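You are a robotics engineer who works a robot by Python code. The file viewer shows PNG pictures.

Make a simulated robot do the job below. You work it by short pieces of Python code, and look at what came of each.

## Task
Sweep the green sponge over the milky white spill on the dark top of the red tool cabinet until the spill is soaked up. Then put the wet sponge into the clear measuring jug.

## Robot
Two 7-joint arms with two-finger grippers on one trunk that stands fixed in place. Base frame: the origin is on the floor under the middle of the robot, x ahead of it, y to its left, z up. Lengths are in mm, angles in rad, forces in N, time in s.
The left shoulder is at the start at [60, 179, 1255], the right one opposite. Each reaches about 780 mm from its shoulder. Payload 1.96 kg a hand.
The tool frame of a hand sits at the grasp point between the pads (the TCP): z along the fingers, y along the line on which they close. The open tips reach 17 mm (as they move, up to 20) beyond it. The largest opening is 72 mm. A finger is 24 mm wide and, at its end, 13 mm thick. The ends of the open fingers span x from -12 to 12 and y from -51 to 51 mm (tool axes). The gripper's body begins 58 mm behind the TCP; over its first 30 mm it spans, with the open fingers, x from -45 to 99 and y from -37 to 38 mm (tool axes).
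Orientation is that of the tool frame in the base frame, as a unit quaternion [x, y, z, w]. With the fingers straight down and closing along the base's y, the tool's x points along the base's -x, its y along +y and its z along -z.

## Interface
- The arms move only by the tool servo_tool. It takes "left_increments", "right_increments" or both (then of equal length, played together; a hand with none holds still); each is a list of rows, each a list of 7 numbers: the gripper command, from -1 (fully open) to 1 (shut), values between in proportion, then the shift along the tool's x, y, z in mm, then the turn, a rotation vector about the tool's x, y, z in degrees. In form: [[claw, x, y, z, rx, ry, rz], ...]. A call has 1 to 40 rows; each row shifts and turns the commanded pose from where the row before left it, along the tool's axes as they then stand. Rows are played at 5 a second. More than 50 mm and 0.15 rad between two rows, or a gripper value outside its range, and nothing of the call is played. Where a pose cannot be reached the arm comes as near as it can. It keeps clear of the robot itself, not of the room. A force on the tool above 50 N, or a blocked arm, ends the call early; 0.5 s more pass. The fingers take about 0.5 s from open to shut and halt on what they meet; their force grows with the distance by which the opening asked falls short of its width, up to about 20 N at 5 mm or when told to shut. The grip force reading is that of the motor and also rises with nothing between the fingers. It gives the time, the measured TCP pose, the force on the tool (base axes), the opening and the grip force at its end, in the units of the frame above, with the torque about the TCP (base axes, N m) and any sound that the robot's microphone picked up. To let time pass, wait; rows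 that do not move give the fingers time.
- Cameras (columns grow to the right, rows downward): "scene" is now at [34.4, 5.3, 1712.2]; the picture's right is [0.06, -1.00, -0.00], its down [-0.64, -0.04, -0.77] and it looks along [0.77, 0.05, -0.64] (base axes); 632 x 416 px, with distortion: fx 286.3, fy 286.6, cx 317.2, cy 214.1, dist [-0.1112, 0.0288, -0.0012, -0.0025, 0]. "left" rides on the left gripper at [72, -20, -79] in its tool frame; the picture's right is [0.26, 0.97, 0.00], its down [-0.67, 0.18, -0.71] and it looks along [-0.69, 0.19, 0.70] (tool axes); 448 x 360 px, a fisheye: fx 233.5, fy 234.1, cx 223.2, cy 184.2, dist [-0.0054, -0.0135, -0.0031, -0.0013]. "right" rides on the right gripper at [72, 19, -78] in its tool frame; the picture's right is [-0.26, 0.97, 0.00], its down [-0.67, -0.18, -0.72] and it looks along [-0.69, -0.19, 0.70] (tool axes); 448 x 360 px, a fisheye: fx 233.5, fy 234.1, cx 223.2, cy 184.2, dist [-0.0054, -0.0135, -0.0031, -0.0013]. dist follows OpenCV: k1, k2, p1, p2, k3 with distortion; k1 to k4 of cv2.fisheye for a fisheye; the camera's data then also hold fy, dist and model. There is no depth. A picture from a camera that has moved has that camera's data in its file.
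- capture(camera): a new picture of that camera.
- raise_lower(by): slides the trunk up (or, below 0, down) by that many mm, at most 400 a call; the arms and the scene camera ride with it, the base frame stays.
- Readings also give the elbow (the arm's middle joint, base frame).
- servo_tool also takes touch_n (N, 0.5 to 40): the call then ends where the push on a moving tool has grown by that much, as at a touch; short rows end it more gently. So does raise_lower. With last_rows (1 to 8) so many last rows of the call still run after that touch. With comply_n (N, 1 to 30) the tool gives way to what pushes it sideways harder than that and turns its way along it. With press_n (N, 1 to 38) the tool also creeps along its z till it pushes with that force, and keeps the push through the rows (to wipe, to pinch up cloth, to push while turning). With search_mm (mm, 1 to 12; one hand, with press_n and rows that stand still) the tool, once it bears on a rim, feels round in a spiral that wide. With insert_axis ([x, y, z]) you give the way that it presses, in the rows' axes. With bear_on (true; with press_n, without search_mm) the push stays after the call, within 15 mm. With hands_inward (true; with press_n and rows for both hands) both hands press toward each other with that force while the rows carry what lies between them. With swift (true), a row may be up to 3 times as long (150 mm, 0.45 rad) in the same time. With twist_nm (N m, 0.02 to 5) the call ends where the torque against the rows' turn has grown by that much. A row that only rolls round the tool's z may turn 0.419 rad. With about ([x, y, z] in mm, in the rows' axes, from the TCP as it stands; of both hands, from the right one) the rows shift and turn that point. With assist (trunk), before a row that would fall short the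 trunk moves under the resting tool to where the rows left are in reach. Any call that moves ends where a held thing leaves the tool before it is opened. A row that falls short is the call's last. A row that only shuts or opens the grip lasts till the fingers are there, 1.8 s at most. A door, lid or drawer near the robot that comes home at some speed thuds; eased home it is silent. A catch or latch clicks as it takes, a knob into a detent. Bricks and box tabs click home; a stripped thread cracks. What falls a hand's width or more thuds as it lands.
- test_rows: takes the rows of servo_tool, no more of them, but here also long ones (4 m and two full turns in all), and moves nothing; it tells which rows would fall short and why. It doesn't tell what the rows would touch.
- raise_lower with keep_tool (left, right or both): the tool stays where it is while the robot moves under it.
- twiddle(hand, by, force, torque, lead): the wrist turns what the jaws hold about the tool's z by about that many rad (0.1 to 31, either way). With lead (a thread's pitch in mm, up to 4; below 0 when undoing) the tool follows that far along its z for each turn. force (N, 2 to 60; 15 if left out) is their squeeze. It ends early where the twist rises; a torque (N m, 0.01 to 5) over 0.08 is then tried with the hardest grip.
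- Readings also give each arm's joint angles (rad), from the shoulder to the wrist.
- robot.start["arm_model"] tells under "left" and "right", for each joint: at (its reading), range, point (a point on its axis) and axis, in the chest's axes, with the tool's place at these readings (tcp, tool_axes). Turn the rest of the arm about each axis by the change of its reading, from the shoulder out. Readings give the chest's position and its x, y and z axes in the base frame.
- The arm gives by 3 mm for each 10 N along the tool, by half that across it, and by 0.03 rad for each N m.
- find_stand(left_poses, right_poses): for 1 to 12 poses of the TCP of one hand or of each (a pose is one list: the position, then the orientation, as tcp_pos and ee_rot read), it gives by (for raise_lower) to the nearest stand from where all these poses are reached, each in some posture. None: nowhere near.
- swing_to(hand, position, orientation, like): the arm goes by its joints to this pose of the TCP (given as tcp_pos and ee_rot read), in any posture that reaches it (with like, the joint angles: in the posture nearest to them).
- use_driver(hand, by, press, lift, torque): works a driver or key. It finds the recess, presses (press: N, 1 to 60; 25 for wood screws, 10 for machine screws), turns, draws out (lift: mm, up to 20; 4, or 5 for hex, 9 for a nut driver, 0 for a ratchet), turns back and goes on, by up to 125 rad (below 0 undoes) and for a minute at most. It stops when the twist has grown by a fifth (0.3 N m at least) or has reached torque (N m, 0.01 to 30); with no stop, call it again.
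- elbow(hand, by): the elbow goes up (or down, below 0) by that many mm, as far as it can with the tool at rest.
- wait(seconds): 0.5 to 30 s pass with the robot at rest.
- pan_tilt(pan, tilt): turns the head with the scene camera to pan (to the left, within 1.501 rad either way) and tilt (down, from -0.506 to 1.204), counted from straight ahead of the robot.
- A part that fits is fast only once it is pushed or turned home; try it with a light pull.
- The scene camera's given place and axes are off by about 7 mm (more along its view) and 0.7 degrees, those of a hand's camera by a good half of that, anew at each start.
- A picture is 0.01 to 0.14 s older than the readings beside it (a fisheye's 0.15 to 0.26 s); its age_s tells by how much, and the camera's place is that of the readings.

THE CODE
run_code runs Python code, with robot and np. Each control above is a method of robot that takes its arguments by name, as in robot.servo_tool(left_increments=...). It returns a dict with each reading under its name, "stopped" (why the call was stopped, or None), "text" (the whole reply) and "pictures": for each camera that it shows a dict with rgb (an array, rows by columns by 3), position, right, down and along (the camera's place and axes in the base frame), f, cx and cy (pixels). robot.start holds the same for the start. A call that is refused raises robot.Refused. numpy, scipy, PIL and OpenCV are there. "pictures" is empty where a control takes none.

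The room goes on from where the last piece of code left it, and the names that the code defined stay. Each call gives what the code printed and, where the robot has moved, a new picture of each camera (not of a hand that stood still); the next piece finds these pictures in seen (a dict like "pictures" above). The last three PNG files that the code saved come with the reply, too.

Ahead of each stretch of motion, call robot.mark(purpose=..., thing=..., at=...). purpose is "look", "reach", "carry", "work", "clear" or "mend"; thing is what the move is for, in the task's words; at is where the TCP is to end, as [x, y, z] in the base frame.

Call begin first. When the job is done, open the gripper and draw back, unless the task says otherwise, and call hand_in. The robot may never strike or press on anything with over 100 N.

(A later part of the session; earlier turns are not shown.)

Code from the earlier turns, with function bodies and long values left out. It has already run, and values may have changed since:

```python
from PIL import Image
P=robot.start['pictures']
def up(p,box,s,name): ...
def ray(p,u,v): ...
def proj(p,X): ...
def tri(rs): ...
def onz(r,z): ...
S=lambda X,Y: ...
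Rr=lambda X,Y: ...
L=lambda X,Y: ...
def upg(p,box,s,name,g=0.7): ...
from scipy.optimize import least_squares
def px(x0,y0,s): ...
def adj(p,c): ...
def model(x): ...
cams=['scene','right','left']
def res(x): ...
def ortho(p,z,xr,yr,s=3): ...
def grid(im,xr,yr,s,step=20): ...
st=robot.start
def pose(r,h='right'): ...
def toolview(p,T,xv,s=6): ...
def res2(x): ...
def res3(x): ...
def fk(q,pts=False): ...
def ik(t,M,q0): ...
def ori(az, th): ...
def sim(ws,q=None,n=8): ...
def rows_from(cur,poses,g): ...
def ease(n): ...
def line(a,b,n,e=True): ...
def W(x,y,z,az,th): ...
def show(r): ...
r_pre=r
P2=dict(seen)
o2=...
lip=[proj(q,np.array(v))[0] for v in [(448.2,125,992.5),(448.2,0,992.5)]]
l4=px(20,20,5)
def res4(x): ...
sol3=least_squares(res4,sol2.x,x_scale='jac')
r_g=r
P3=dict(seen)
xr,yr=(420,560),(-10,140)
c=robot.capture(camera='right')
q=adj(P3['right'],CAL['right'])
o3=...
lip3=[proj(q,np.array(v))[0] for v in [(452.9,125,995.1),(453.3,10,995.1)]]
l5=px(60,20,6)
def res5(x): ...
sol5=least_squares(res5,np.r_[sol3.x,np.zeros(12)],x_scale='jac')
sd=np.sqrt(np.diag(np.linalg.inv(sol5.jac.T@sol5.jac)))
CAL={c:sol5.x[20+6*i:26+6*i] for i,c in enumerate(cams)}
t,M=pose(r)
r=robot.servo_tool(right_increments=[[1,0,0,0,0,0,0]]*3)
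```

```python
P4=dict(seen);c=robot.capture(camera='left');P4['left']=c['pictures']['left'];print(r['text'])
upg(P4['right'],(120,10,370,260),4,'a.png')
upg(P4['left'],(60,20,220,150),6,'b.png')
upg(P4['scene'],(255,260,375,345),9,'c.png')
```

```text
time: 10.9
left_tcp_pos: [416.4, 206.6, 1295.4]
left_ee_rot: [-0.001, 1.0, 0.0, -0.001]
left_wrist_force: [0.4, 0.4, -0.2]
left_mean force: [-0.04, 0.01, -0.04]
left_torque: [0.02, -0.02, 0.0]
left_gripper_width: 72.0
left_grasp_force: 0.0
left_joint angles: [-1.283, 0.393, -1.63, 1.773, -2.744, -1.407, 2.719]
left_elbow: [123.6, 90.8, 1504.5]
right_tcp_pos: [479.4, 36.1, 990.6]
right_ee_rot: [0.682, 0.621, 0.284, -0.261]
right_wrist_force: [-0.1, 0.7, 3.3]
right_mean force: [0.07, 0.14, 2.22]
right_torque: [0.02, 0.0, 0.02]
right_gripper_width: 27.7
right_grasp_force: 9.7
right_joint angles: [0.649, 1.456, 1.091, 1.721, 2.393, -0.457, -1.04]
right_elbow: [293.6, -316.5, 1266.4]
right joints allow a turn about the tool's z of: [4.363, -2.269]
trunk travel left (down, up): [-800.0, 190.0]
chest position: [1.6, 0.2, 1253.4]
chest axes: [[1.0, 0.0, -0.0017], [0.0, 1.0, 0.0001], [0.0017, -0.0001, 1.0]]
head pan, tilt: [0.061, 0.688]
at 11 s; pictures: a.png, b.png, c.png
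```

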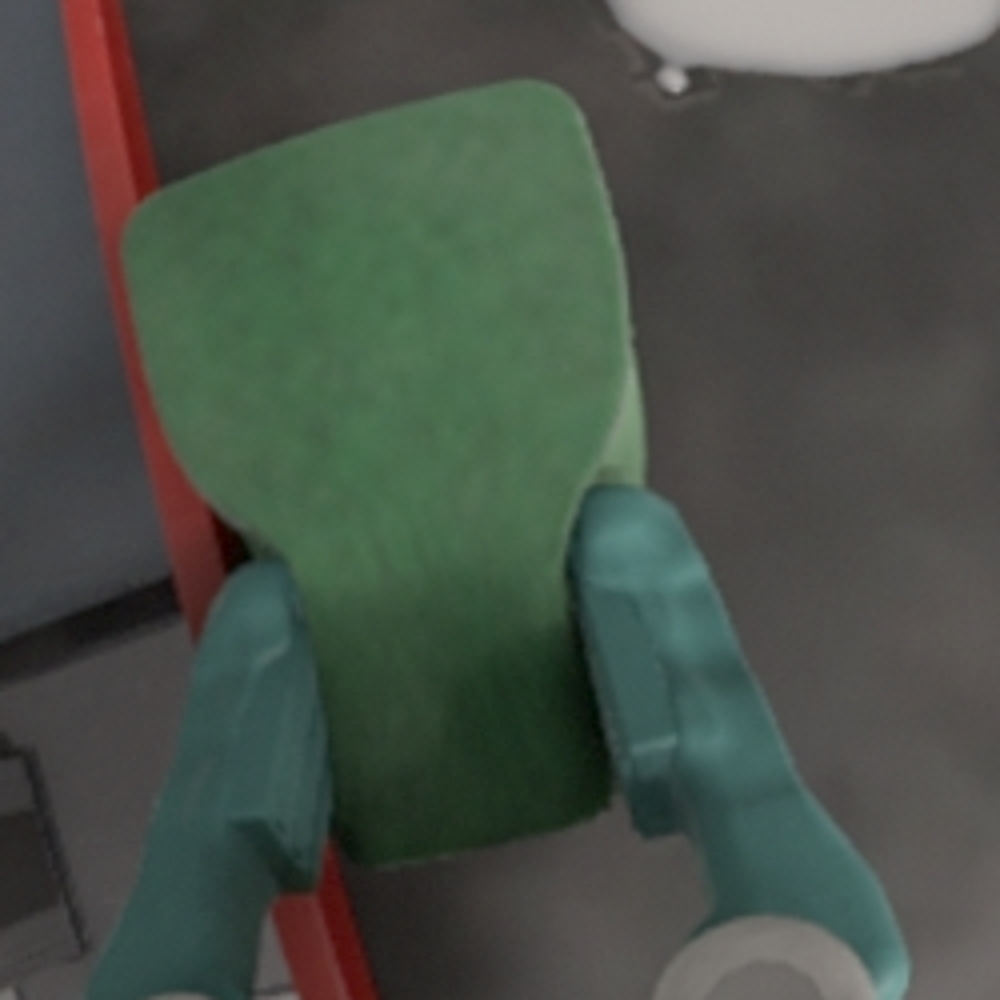

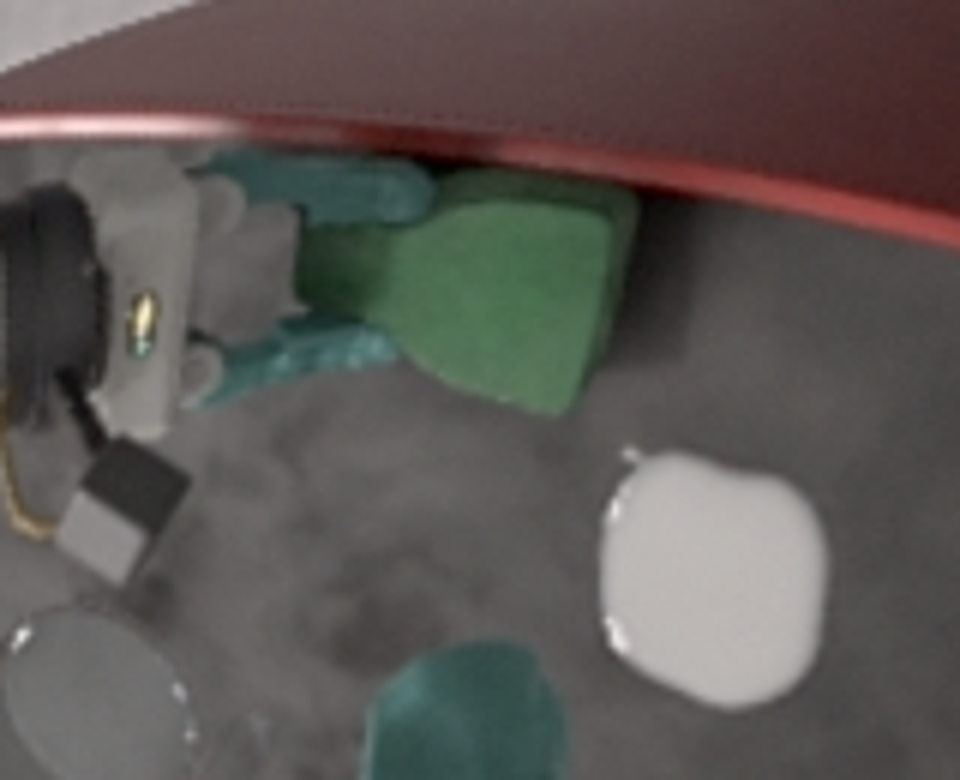

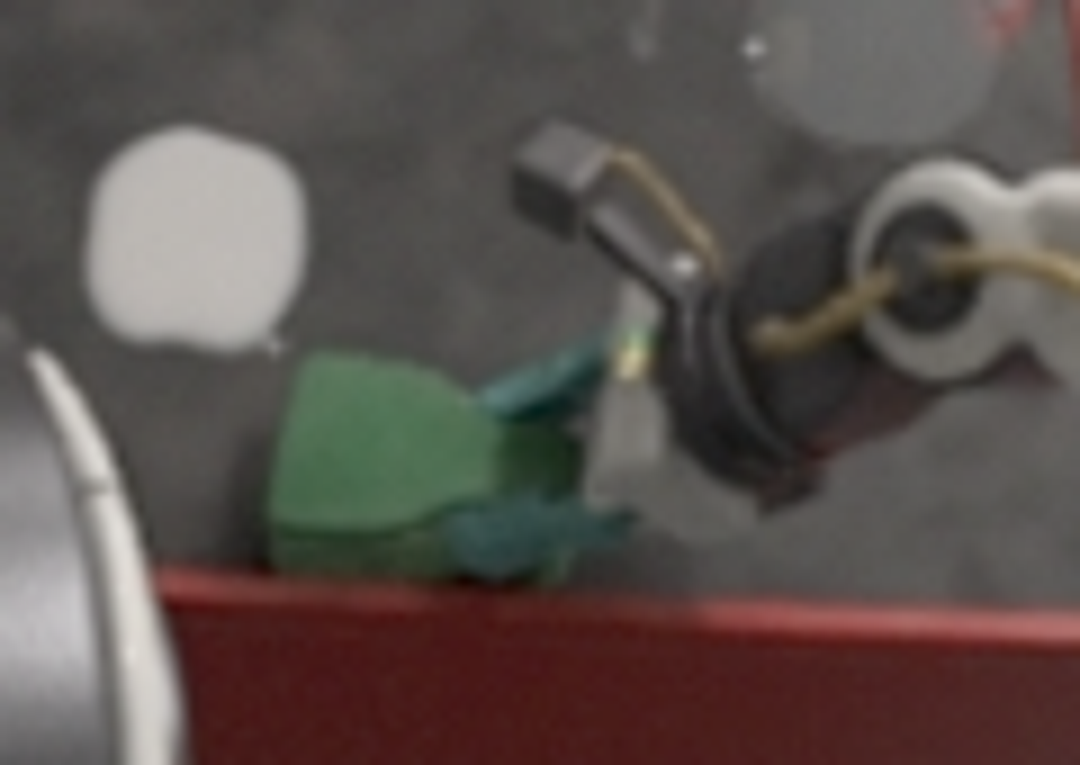

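```python
from scipy.interpolate import CubicSpline, PchipInterpolator
AZ=60;U=np.array([.5,.866,0]);D=np.array([.866,-.5,0]);C0=np.array([584,158,0.])
def wp(u,d,z): return C0+(u-27)*U+d*D+[0,0,z]
tgt=wp(-16,-70,990)
cur=pose(r);n=11
ps=line(cur,(tgt,ori(AZ,44)),n)
ss=np.linspace(0,1,n+1)[1:]
ps=[(a+np.array([4,0,14])*np.sin(np.pi*s),B) for (a,B),s in zip(ps,ss)]
G=0.08
robot.mark(purpose='carry',thing='green sponge',at=list(tgt))
r=robot.servo_tool(right_increments=rows_from(cur,ps,G));show(r);print(tgt)
def look():
    global PL
    PL={c:robot.capture(camera=c)['pictures'][c] for c in cams}
    upg(PL['right'],(60,0,440,280),3,'a.png')
    upg(PL['left'],(80,30,260,200),6,'b.png')
    upg(PL['scene'],(240,240,360,345),9,'c.png')
look()
```

```text
stopped None t 14.1
tcp_pos [503.6, 153.6, 990.6]; wrist_force [0.9, -2.0, 3.9]; torque [0.0, -0.06, 0.01]; gripper_width 34.4; grasp_force 6.5; joint angles [-0.108, 1.08, 0.532, 1.62, 2.489, 0.098, -0.141]; elbow [308.2, -134.1, 1352.8]; []
[501.88  155.762 990.   ]
at 14 s; pictures: scene, right, a.png, b.png, c.png
```

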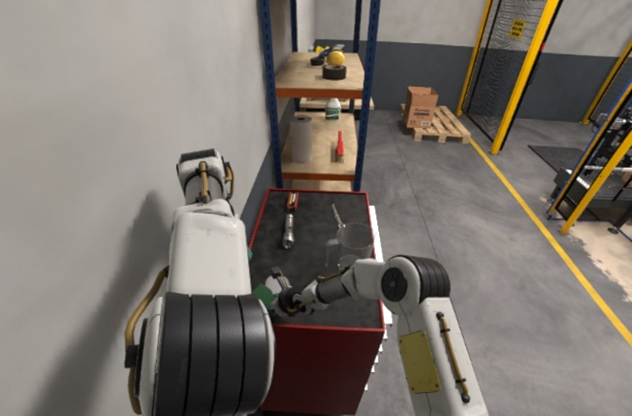

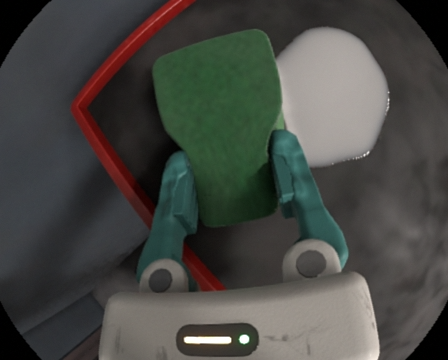

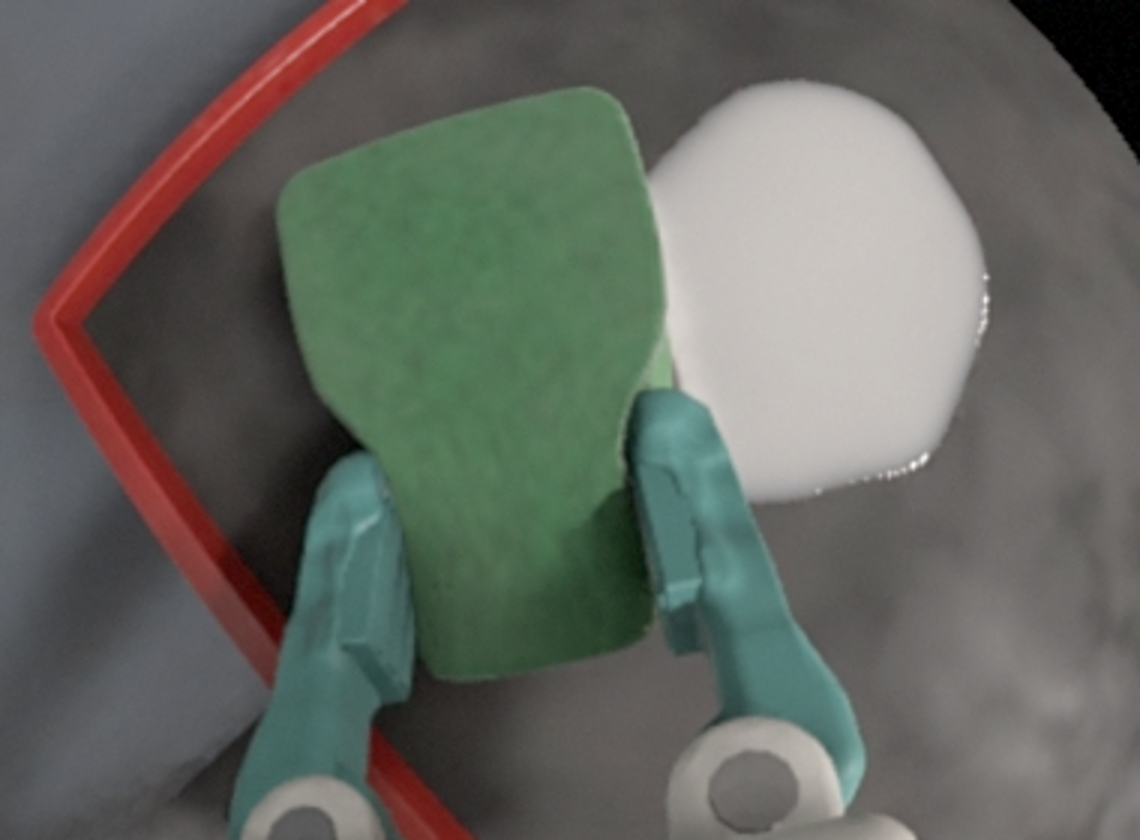

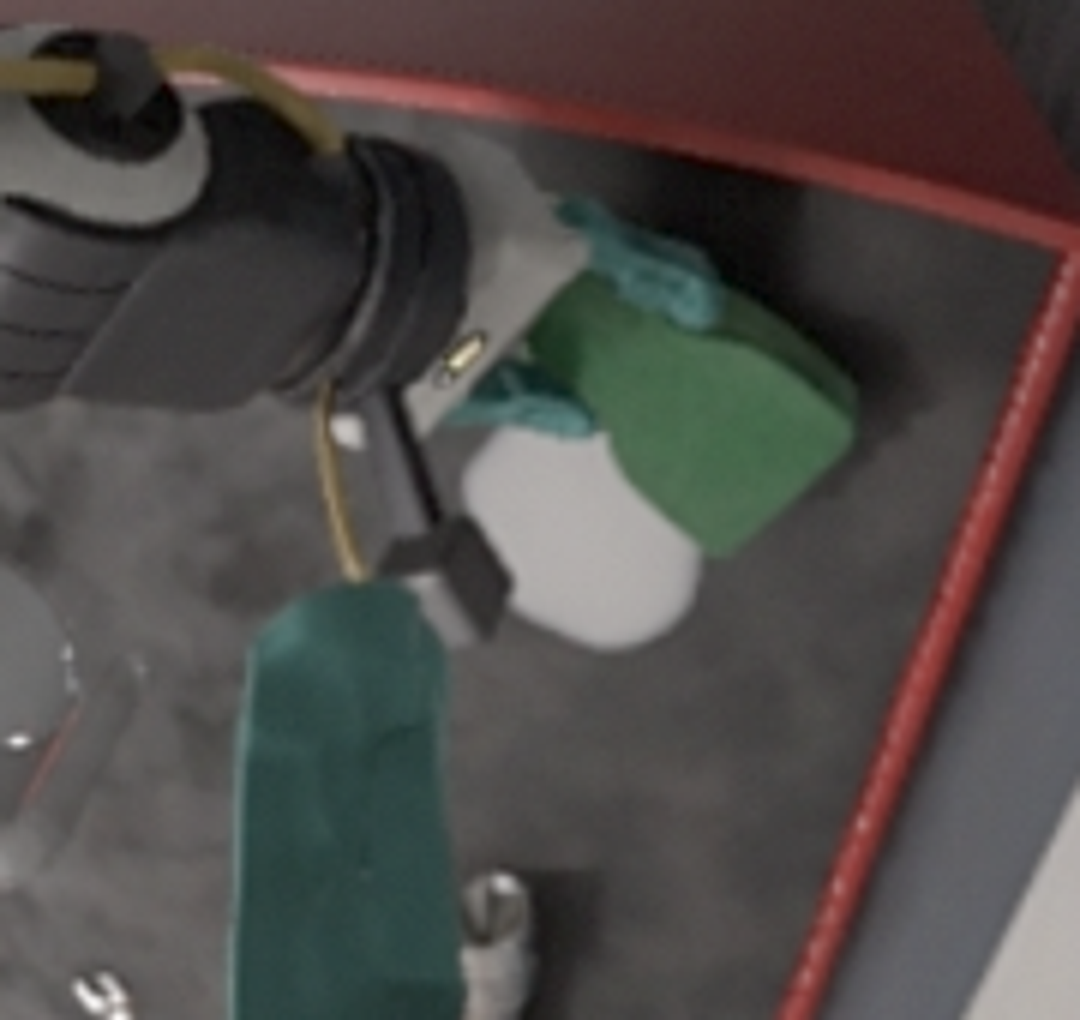

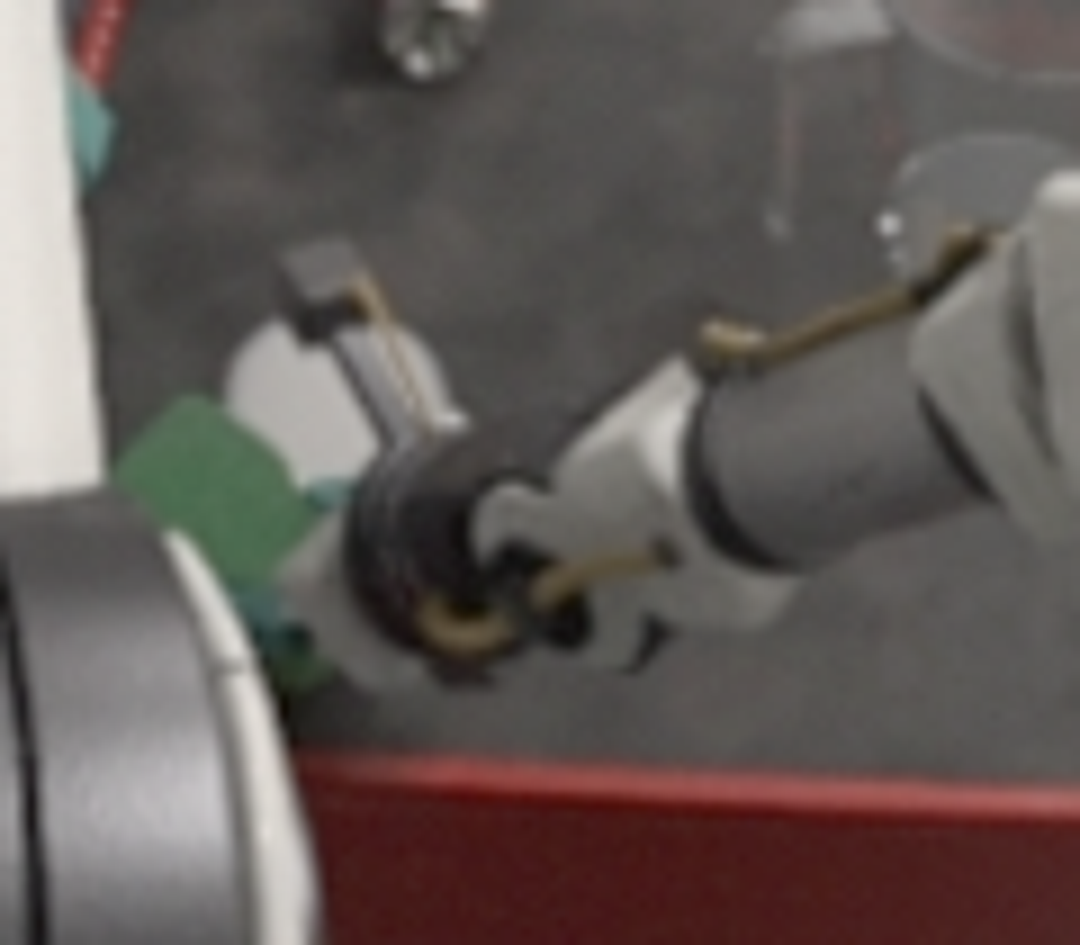

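```python
def curve(pts,step):
    pts=np.array(pts,float);s=np.r_[0,np.cumsum(np.linalg.norm(np.diff(pts,axis=0),axis=1))]
    f=PchipInterpolator(s,pts);n=int(np.ceil(s[-1]/step))
    return f(np.linspace(0,s[-1],n+1)[1:])
t,M=pose(r);z=t[2]
pts=curve([t,wp(-16,-20,z),wp(-14,30,z),wp(0,42,z),wp(14,28,z),wp(14,-58,z)],7)
robot.mark(purpose='work',thing='milky white spill',at=list(pts[-1]))
print(len(pts))
r=robot.servo_tool(right_increments=rows_from((t,M),[(p,M) for p in pts],G),press_n=4,insert_axis=list(map(float,M.T@[0,0,-1])));show(r)
look()
```

```text
32
stopped None t 21.0
tcp_pos [527.4, 176.9, 988.8]; wrist_force [2.0, -1.4, 3.2]; torque [-0.01, -0.07, -0.03]; gripper_width 34.7; grasp_force 6.6; joint angles [-0.129, 1.18, 0.59, 1.442, 2.313, -0.002, -0.003]; elbow [313.9, -124.7, 1328.6]; []
at 21 s; pictures: scene, right, a.png, b.png, c.png
```

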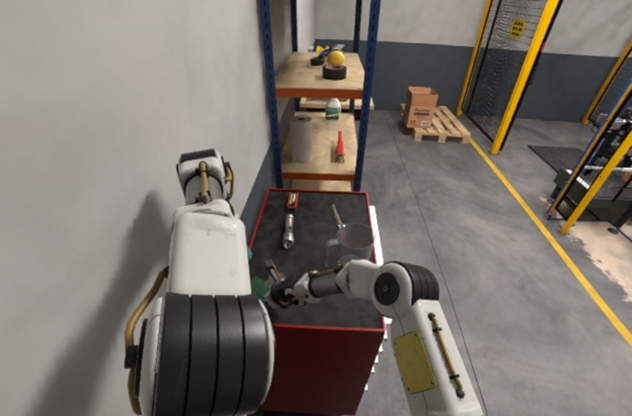

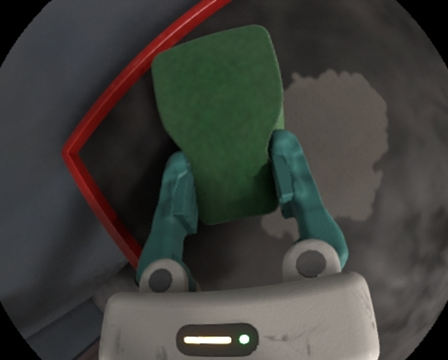

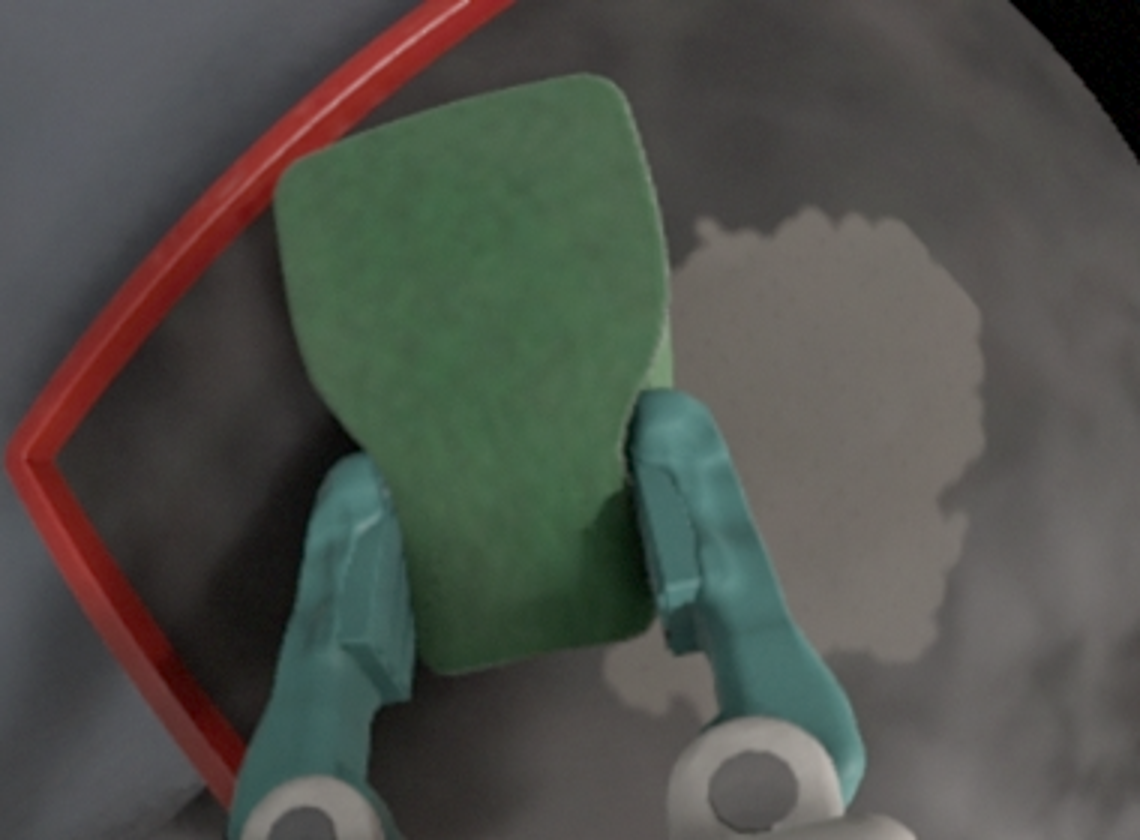

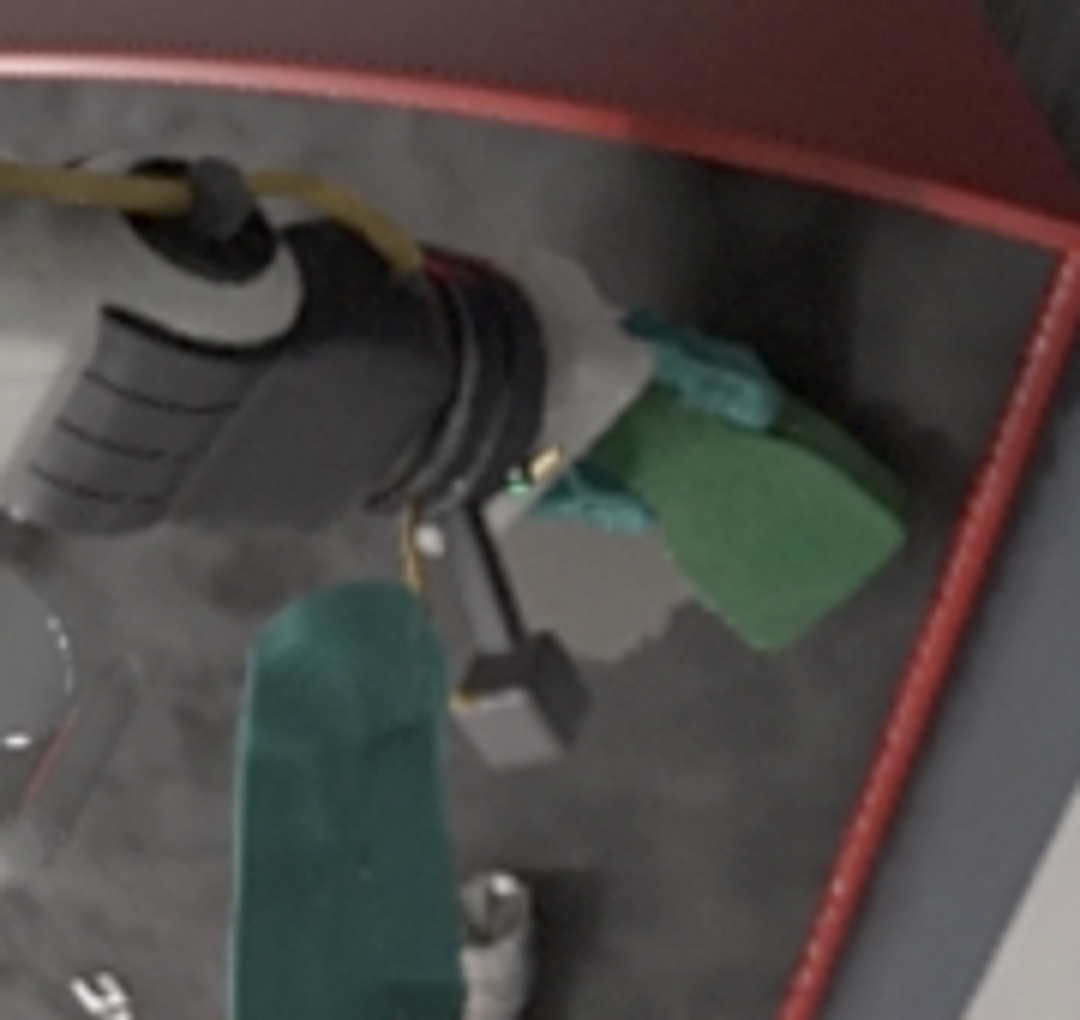

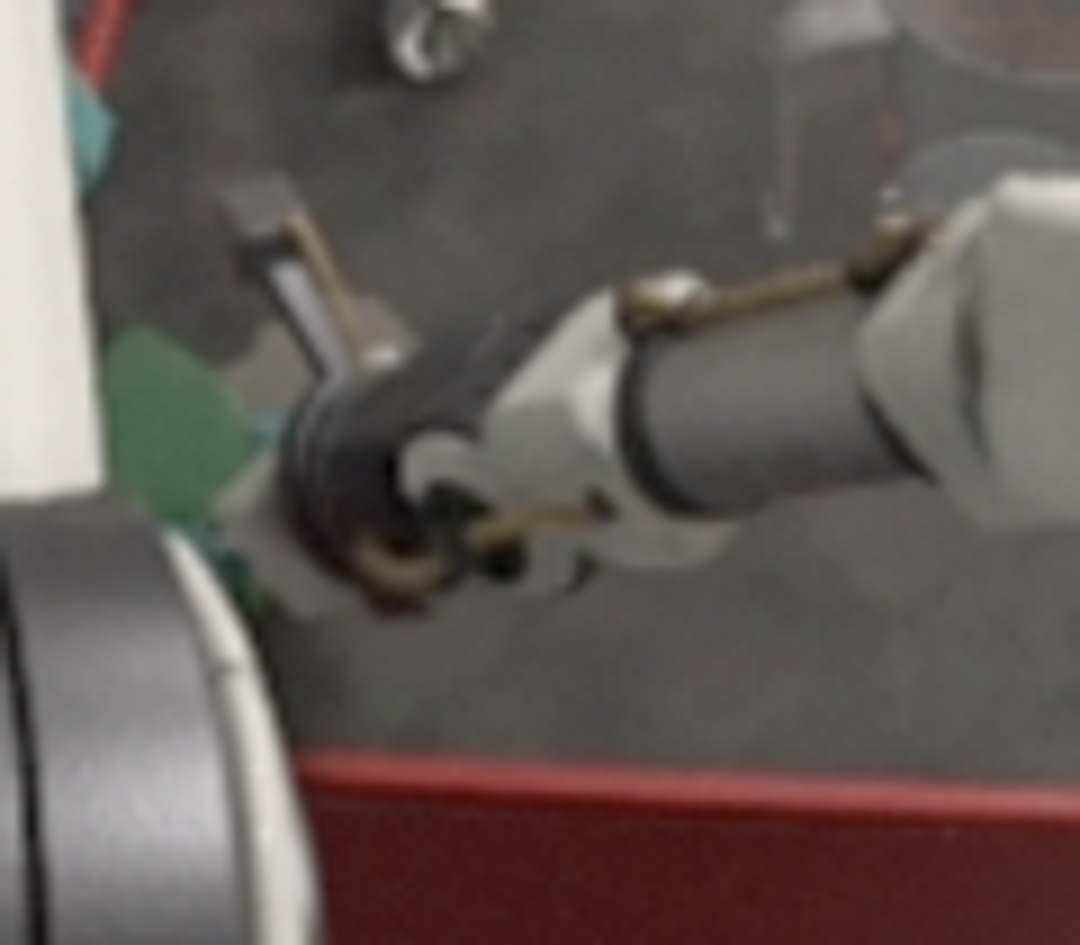

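```python
PA=PL
t,M=pose(r);z=t[2]
pts=curve([t,wp(-14,-52,z),wp(-26,-28,z),wp(-22,26,z),wp(-6,40,z),wp(10,26,z),wp(10,-58,z)],7)
robot.mark(purpose='work',thing='milky white spill',at=list(pts[-1]))
print(len(pts))
r=robot.servo_tool(right_increments=rows_from((t,M),[(p,M) for p in pts],G),press_n=5,insert_axis=list(map(float,M.T@[0,0,-1])));show(r)
look()
xr,yr=(480,680),(70,270)
Image.fromarray(np.hstack([grid(np.clip(ortho(adj(pp['right'],CAL['right']),960,xr,yr,4)*2.,0,255).astype(np.uint8),xr,yr,4) for pp in (PA,PL)])).save('c.png')
```

```text
34
stopped None t 28.3
tcp_pos [526.2, 172.9, 987.3]; wrist_force [2.4, -0.3, 4.6]; torque [0.04, -0.12, 0.01]; gripper_width 34.7; grasp_force 6.7; joint angles [-0.124, 1.169, 0.576, 1.463, 2.142, 0.017, 0.171]; elbow [313.5, -127.8, 1336.6]; []
at 28 s; pictures: scene, right, a.png, b.png, c.png
```

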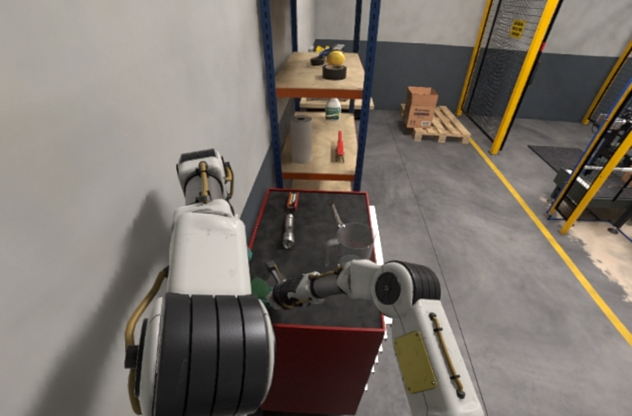

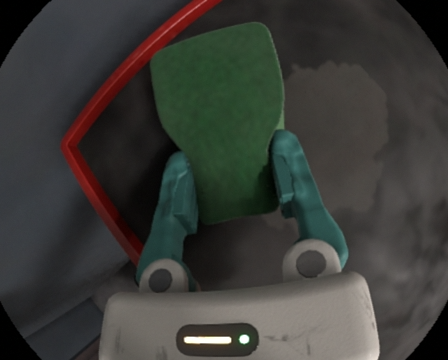

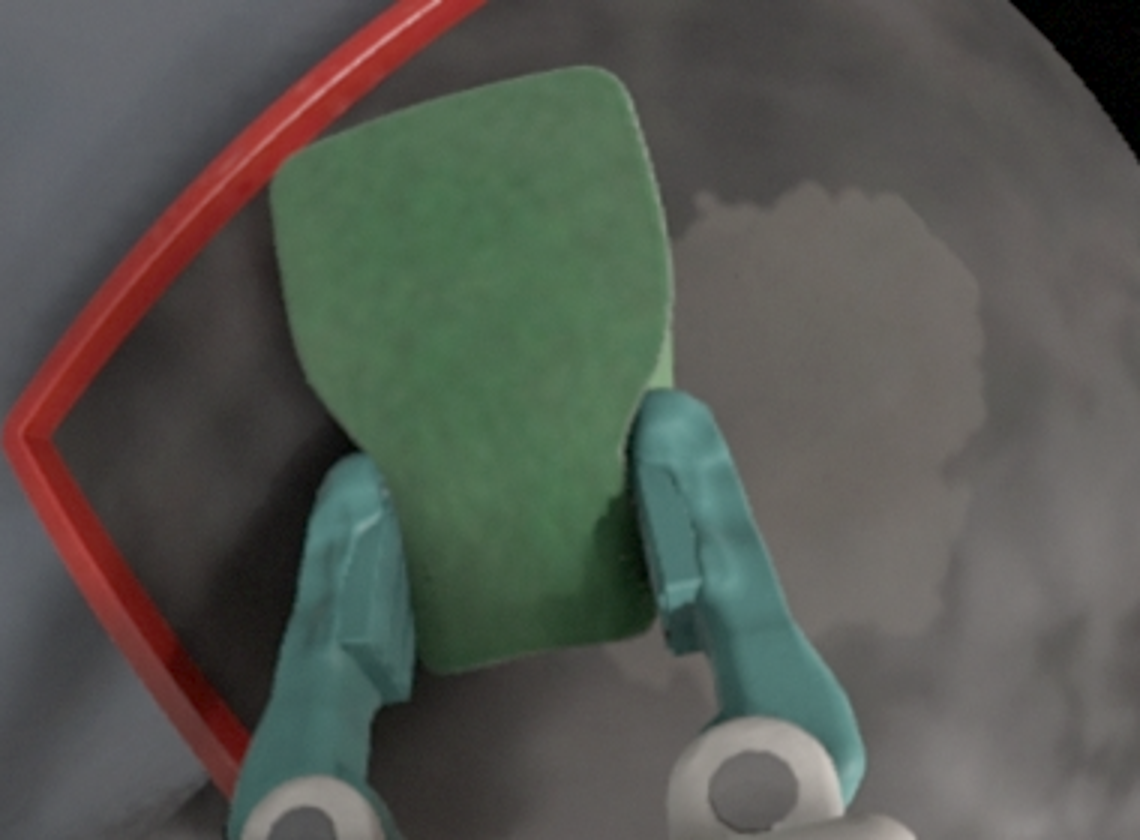

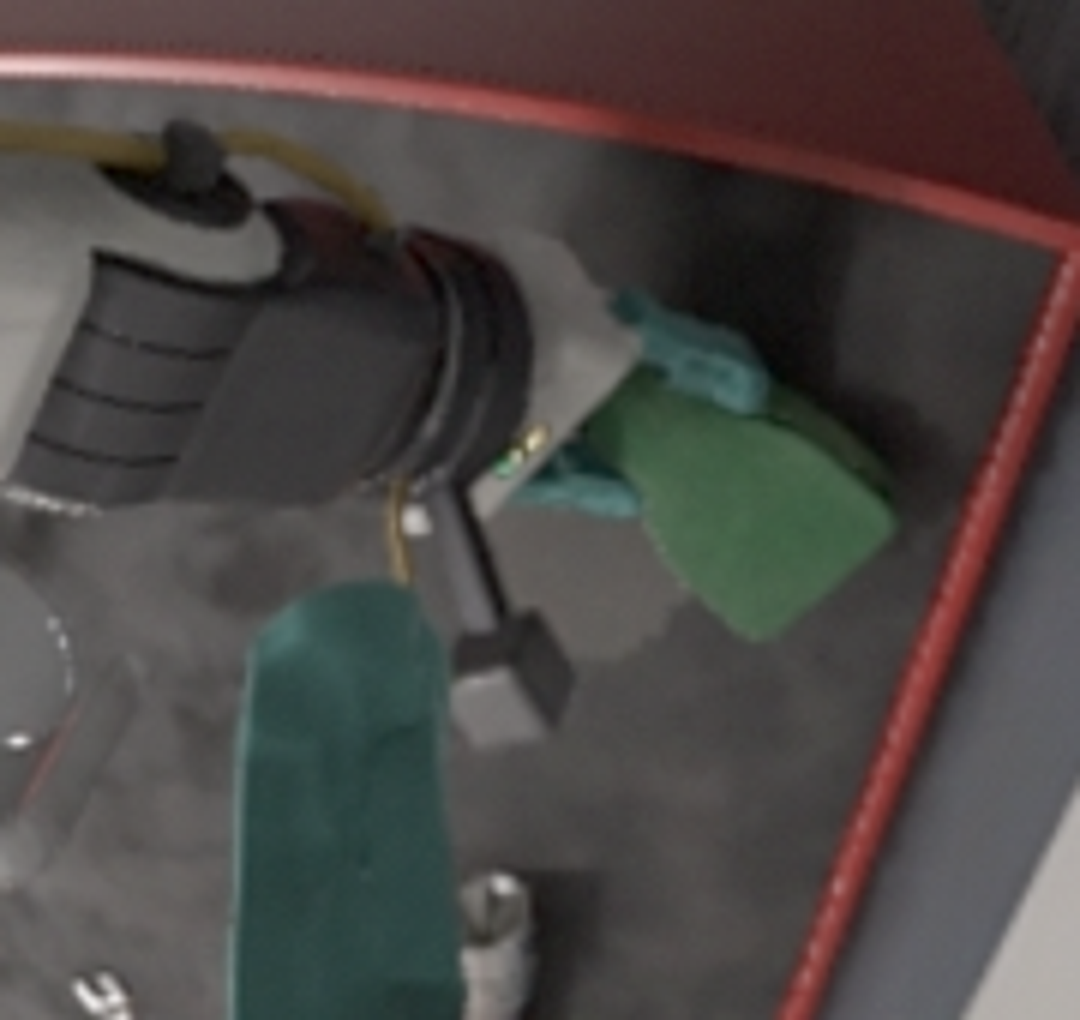

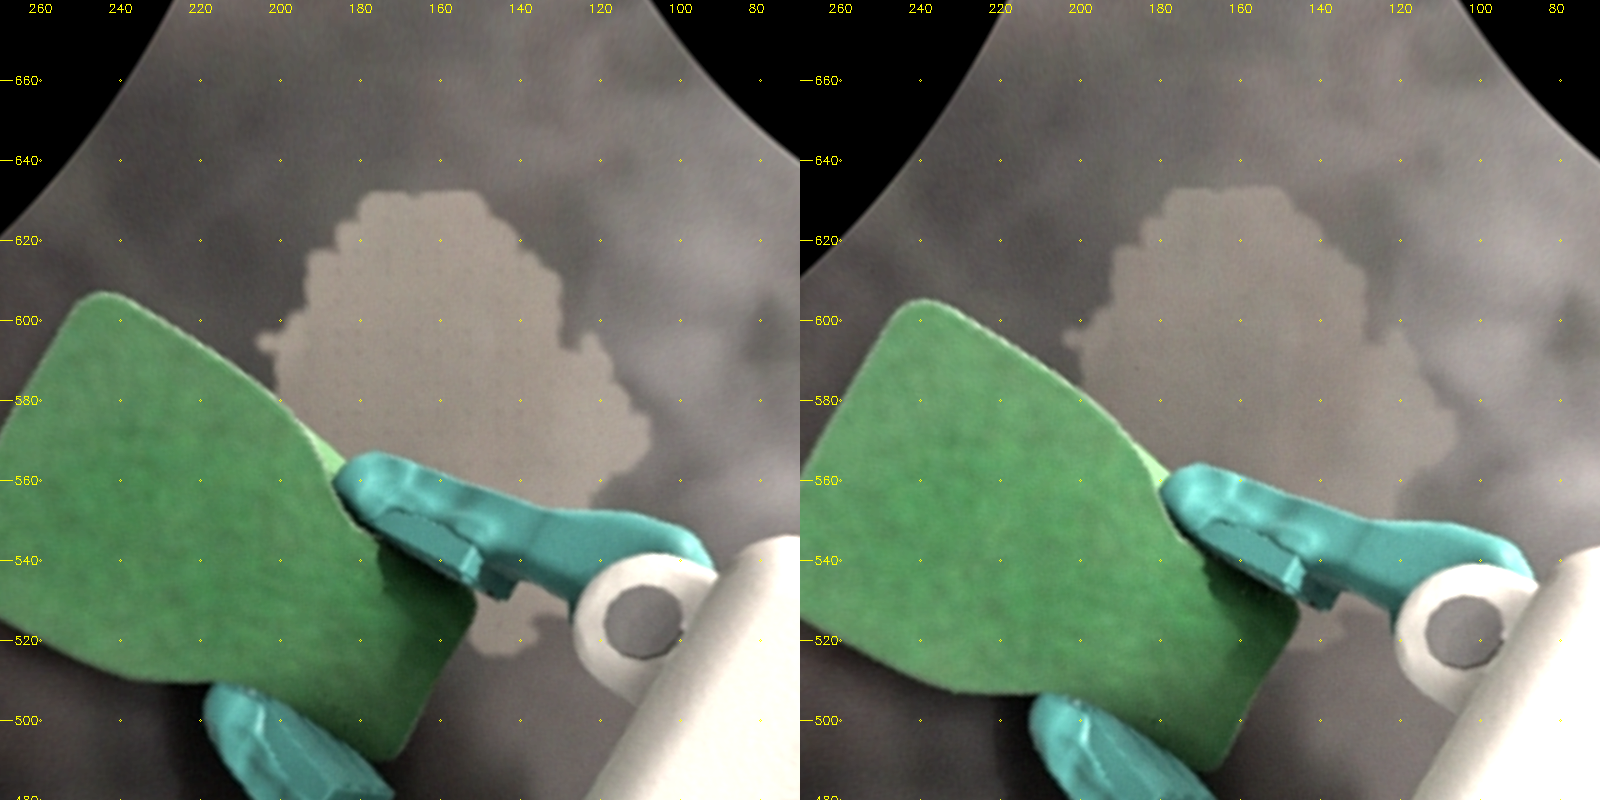

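```python
PA=PL
t,M=pose(r);z=t[2]
loop=[(-12,-48),(-26,-26),(-24,14),(-4,30),(16,14),(14,-30)]
pts=curve([t]+[wp(u,d,z) for u,d in loop*2]+[wp(8,-58,z)],11)
robot.mark(purpose='work',thing='milky white spill',at=list(pts[-1]))
print(len(pts))
r=robot.servo_tool(right_increments=rows_from((t,M),[(p,M) for p in pts],G),press_n=5,insert_axis=list(map(float,M.T@[0,0,-1])));show(r)
look()
Image.fromarray(np.hstack([grid(np.clip(ortho(adj(pp['right'],CAL['right']),960,xr,yr,4)*2.,0,255).astype(np.uint8),xr,yr,4) for pp in (PA,PL)])).save('c.png')
```

```text
38
stopped None t 36.4
tcp_pos [524.8, 170.7, 985.9]; wrist_force [1.8, -0.6, 3.8]; torque [0.02, -0.07, -0.06]; gripper_width 34.7; grasp_force 6.7; joint angles [-0.12, 1.166, 0.572, 1.466, 1.676, 0.019, 0.637]; elbow [316.9, -128.7, 1334.2]; []
at 36 s; pictures: scene, a.png, b.png, c.png
```

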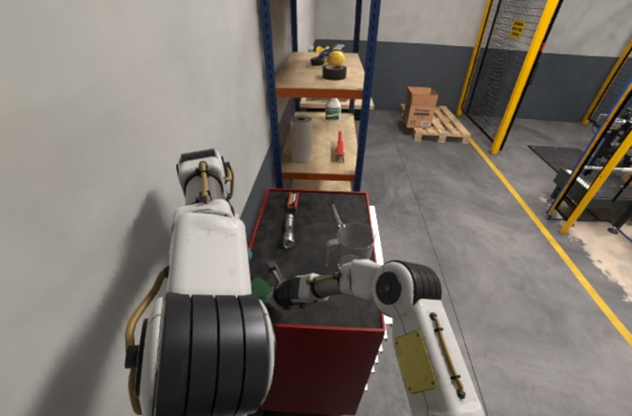

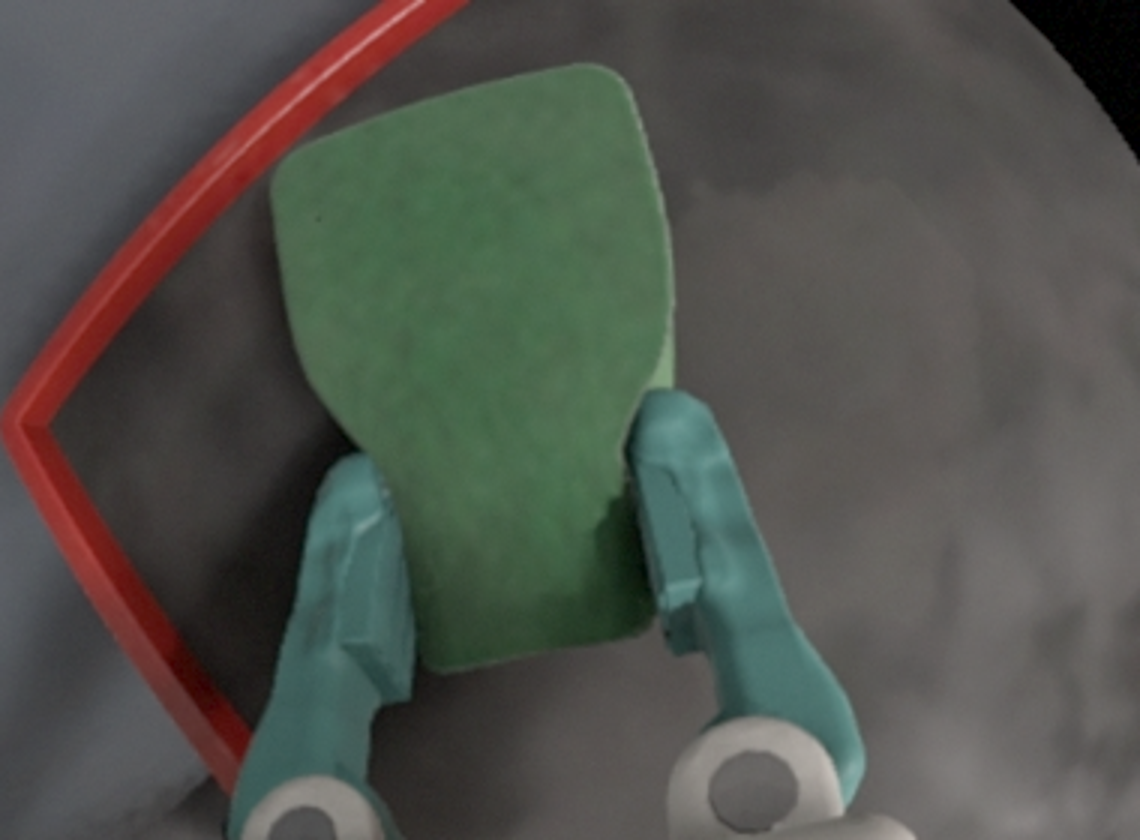

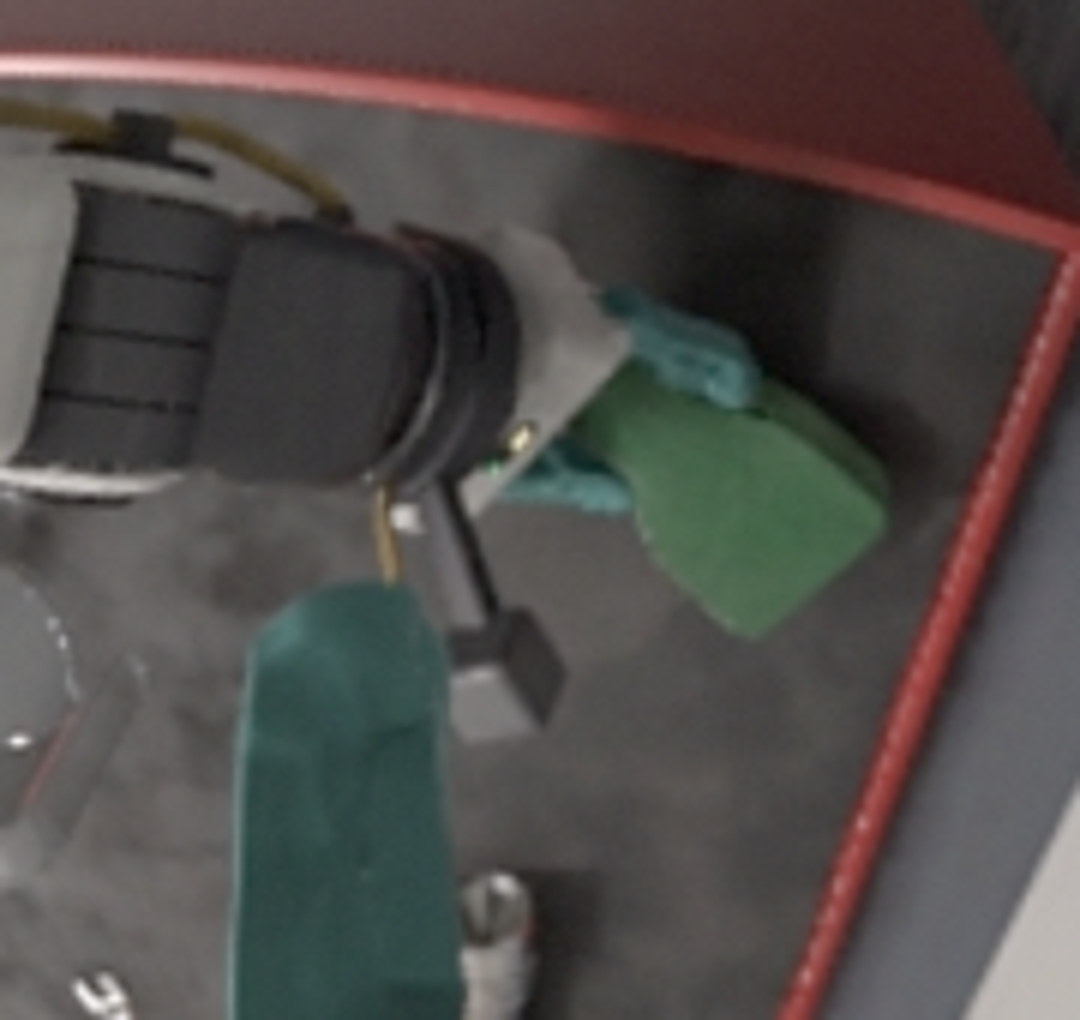

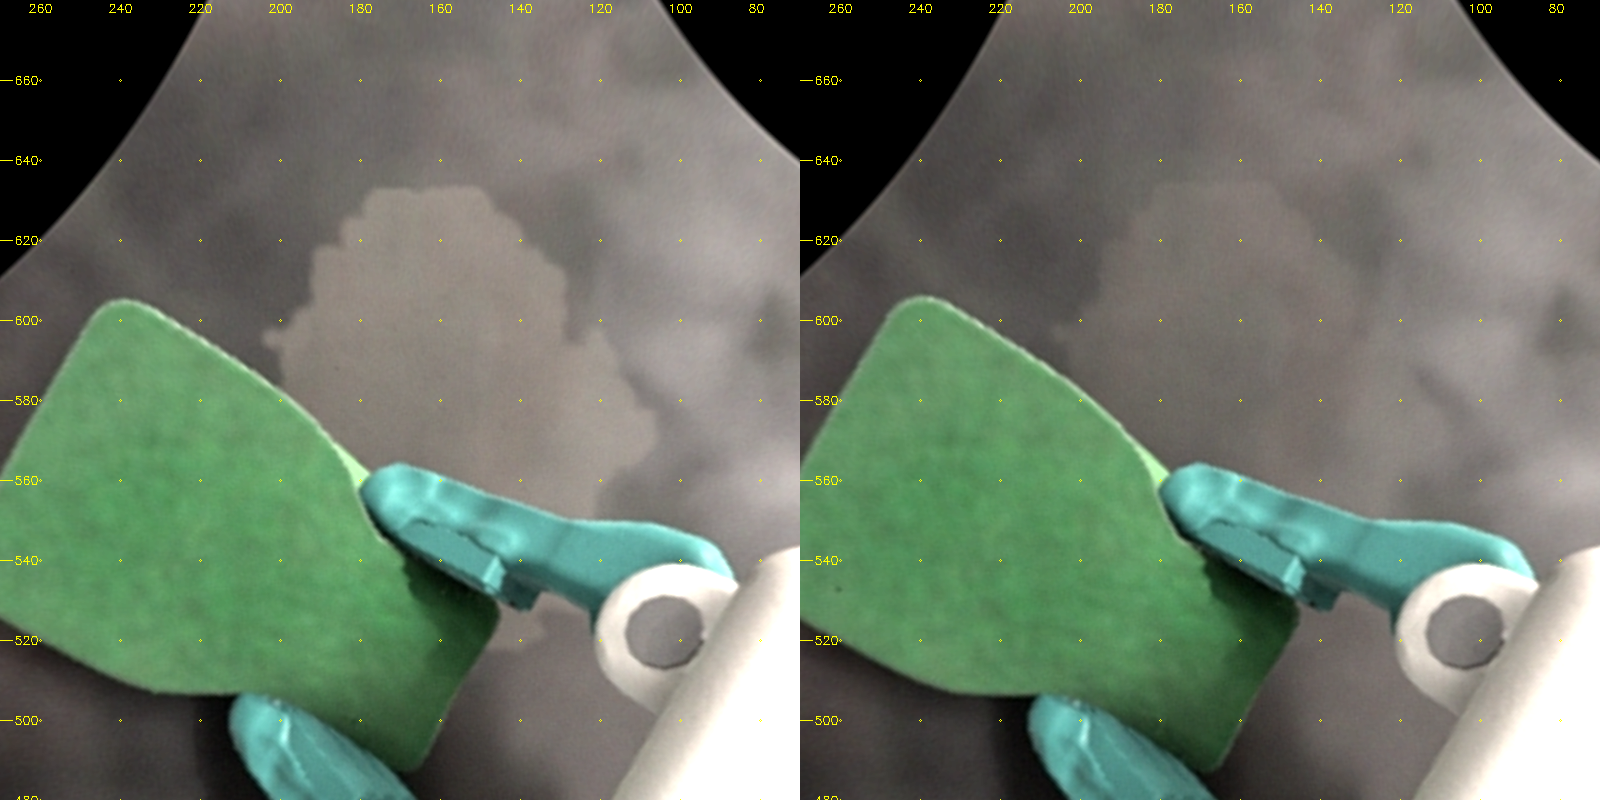

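```python
PA=PL
t,M=pose(r);z=t[2]
loop=[(20,-26),(22,12),(0,30),(-24,14),(-26,-26),(-4,-44)]
pts=curve([t]+[wp(u,d,z) for u,d in loop*2]+[wp(16,-20,z),wp(14,30,z)],12.5)
robot.mark(purpose='work',thing='milky white spill',at=list(pts[-1]))
print(len(pts))
r=robot.servo_tool(right_increments=rows_from((t,M),[(p,M) for p in pts],G),press_n=5,insert_axis=list(map(float,M.T@[0,0,-1])));show(r)
look()
Image.fromarray(np.hstack([grid(np.clip(ortho(adj(pp['right'],CAL['right']),960,xr,yr,4)*2.,0,255).astype(np.uint8),xr,yr,4) for pp in (PA,PL)])).save('c.png')
```

```text
38
stopped None t 44.6
tcp_pos [600.9, 133.9, 986.4]; wrist_force [-2.7, 1.1, 5.5]; torque [0.09, 0.01, 0.0]; gripper_width 34.7; grasp_force 7.0; joint angles [0.176, 1.597, 1.159, 1.131, 1.923, -0.426, -0.26]; elbow [331.3, -193.5, 1232.5]; []
at 45 s; pictures: scene, right, a.png, b.png, c.png
```

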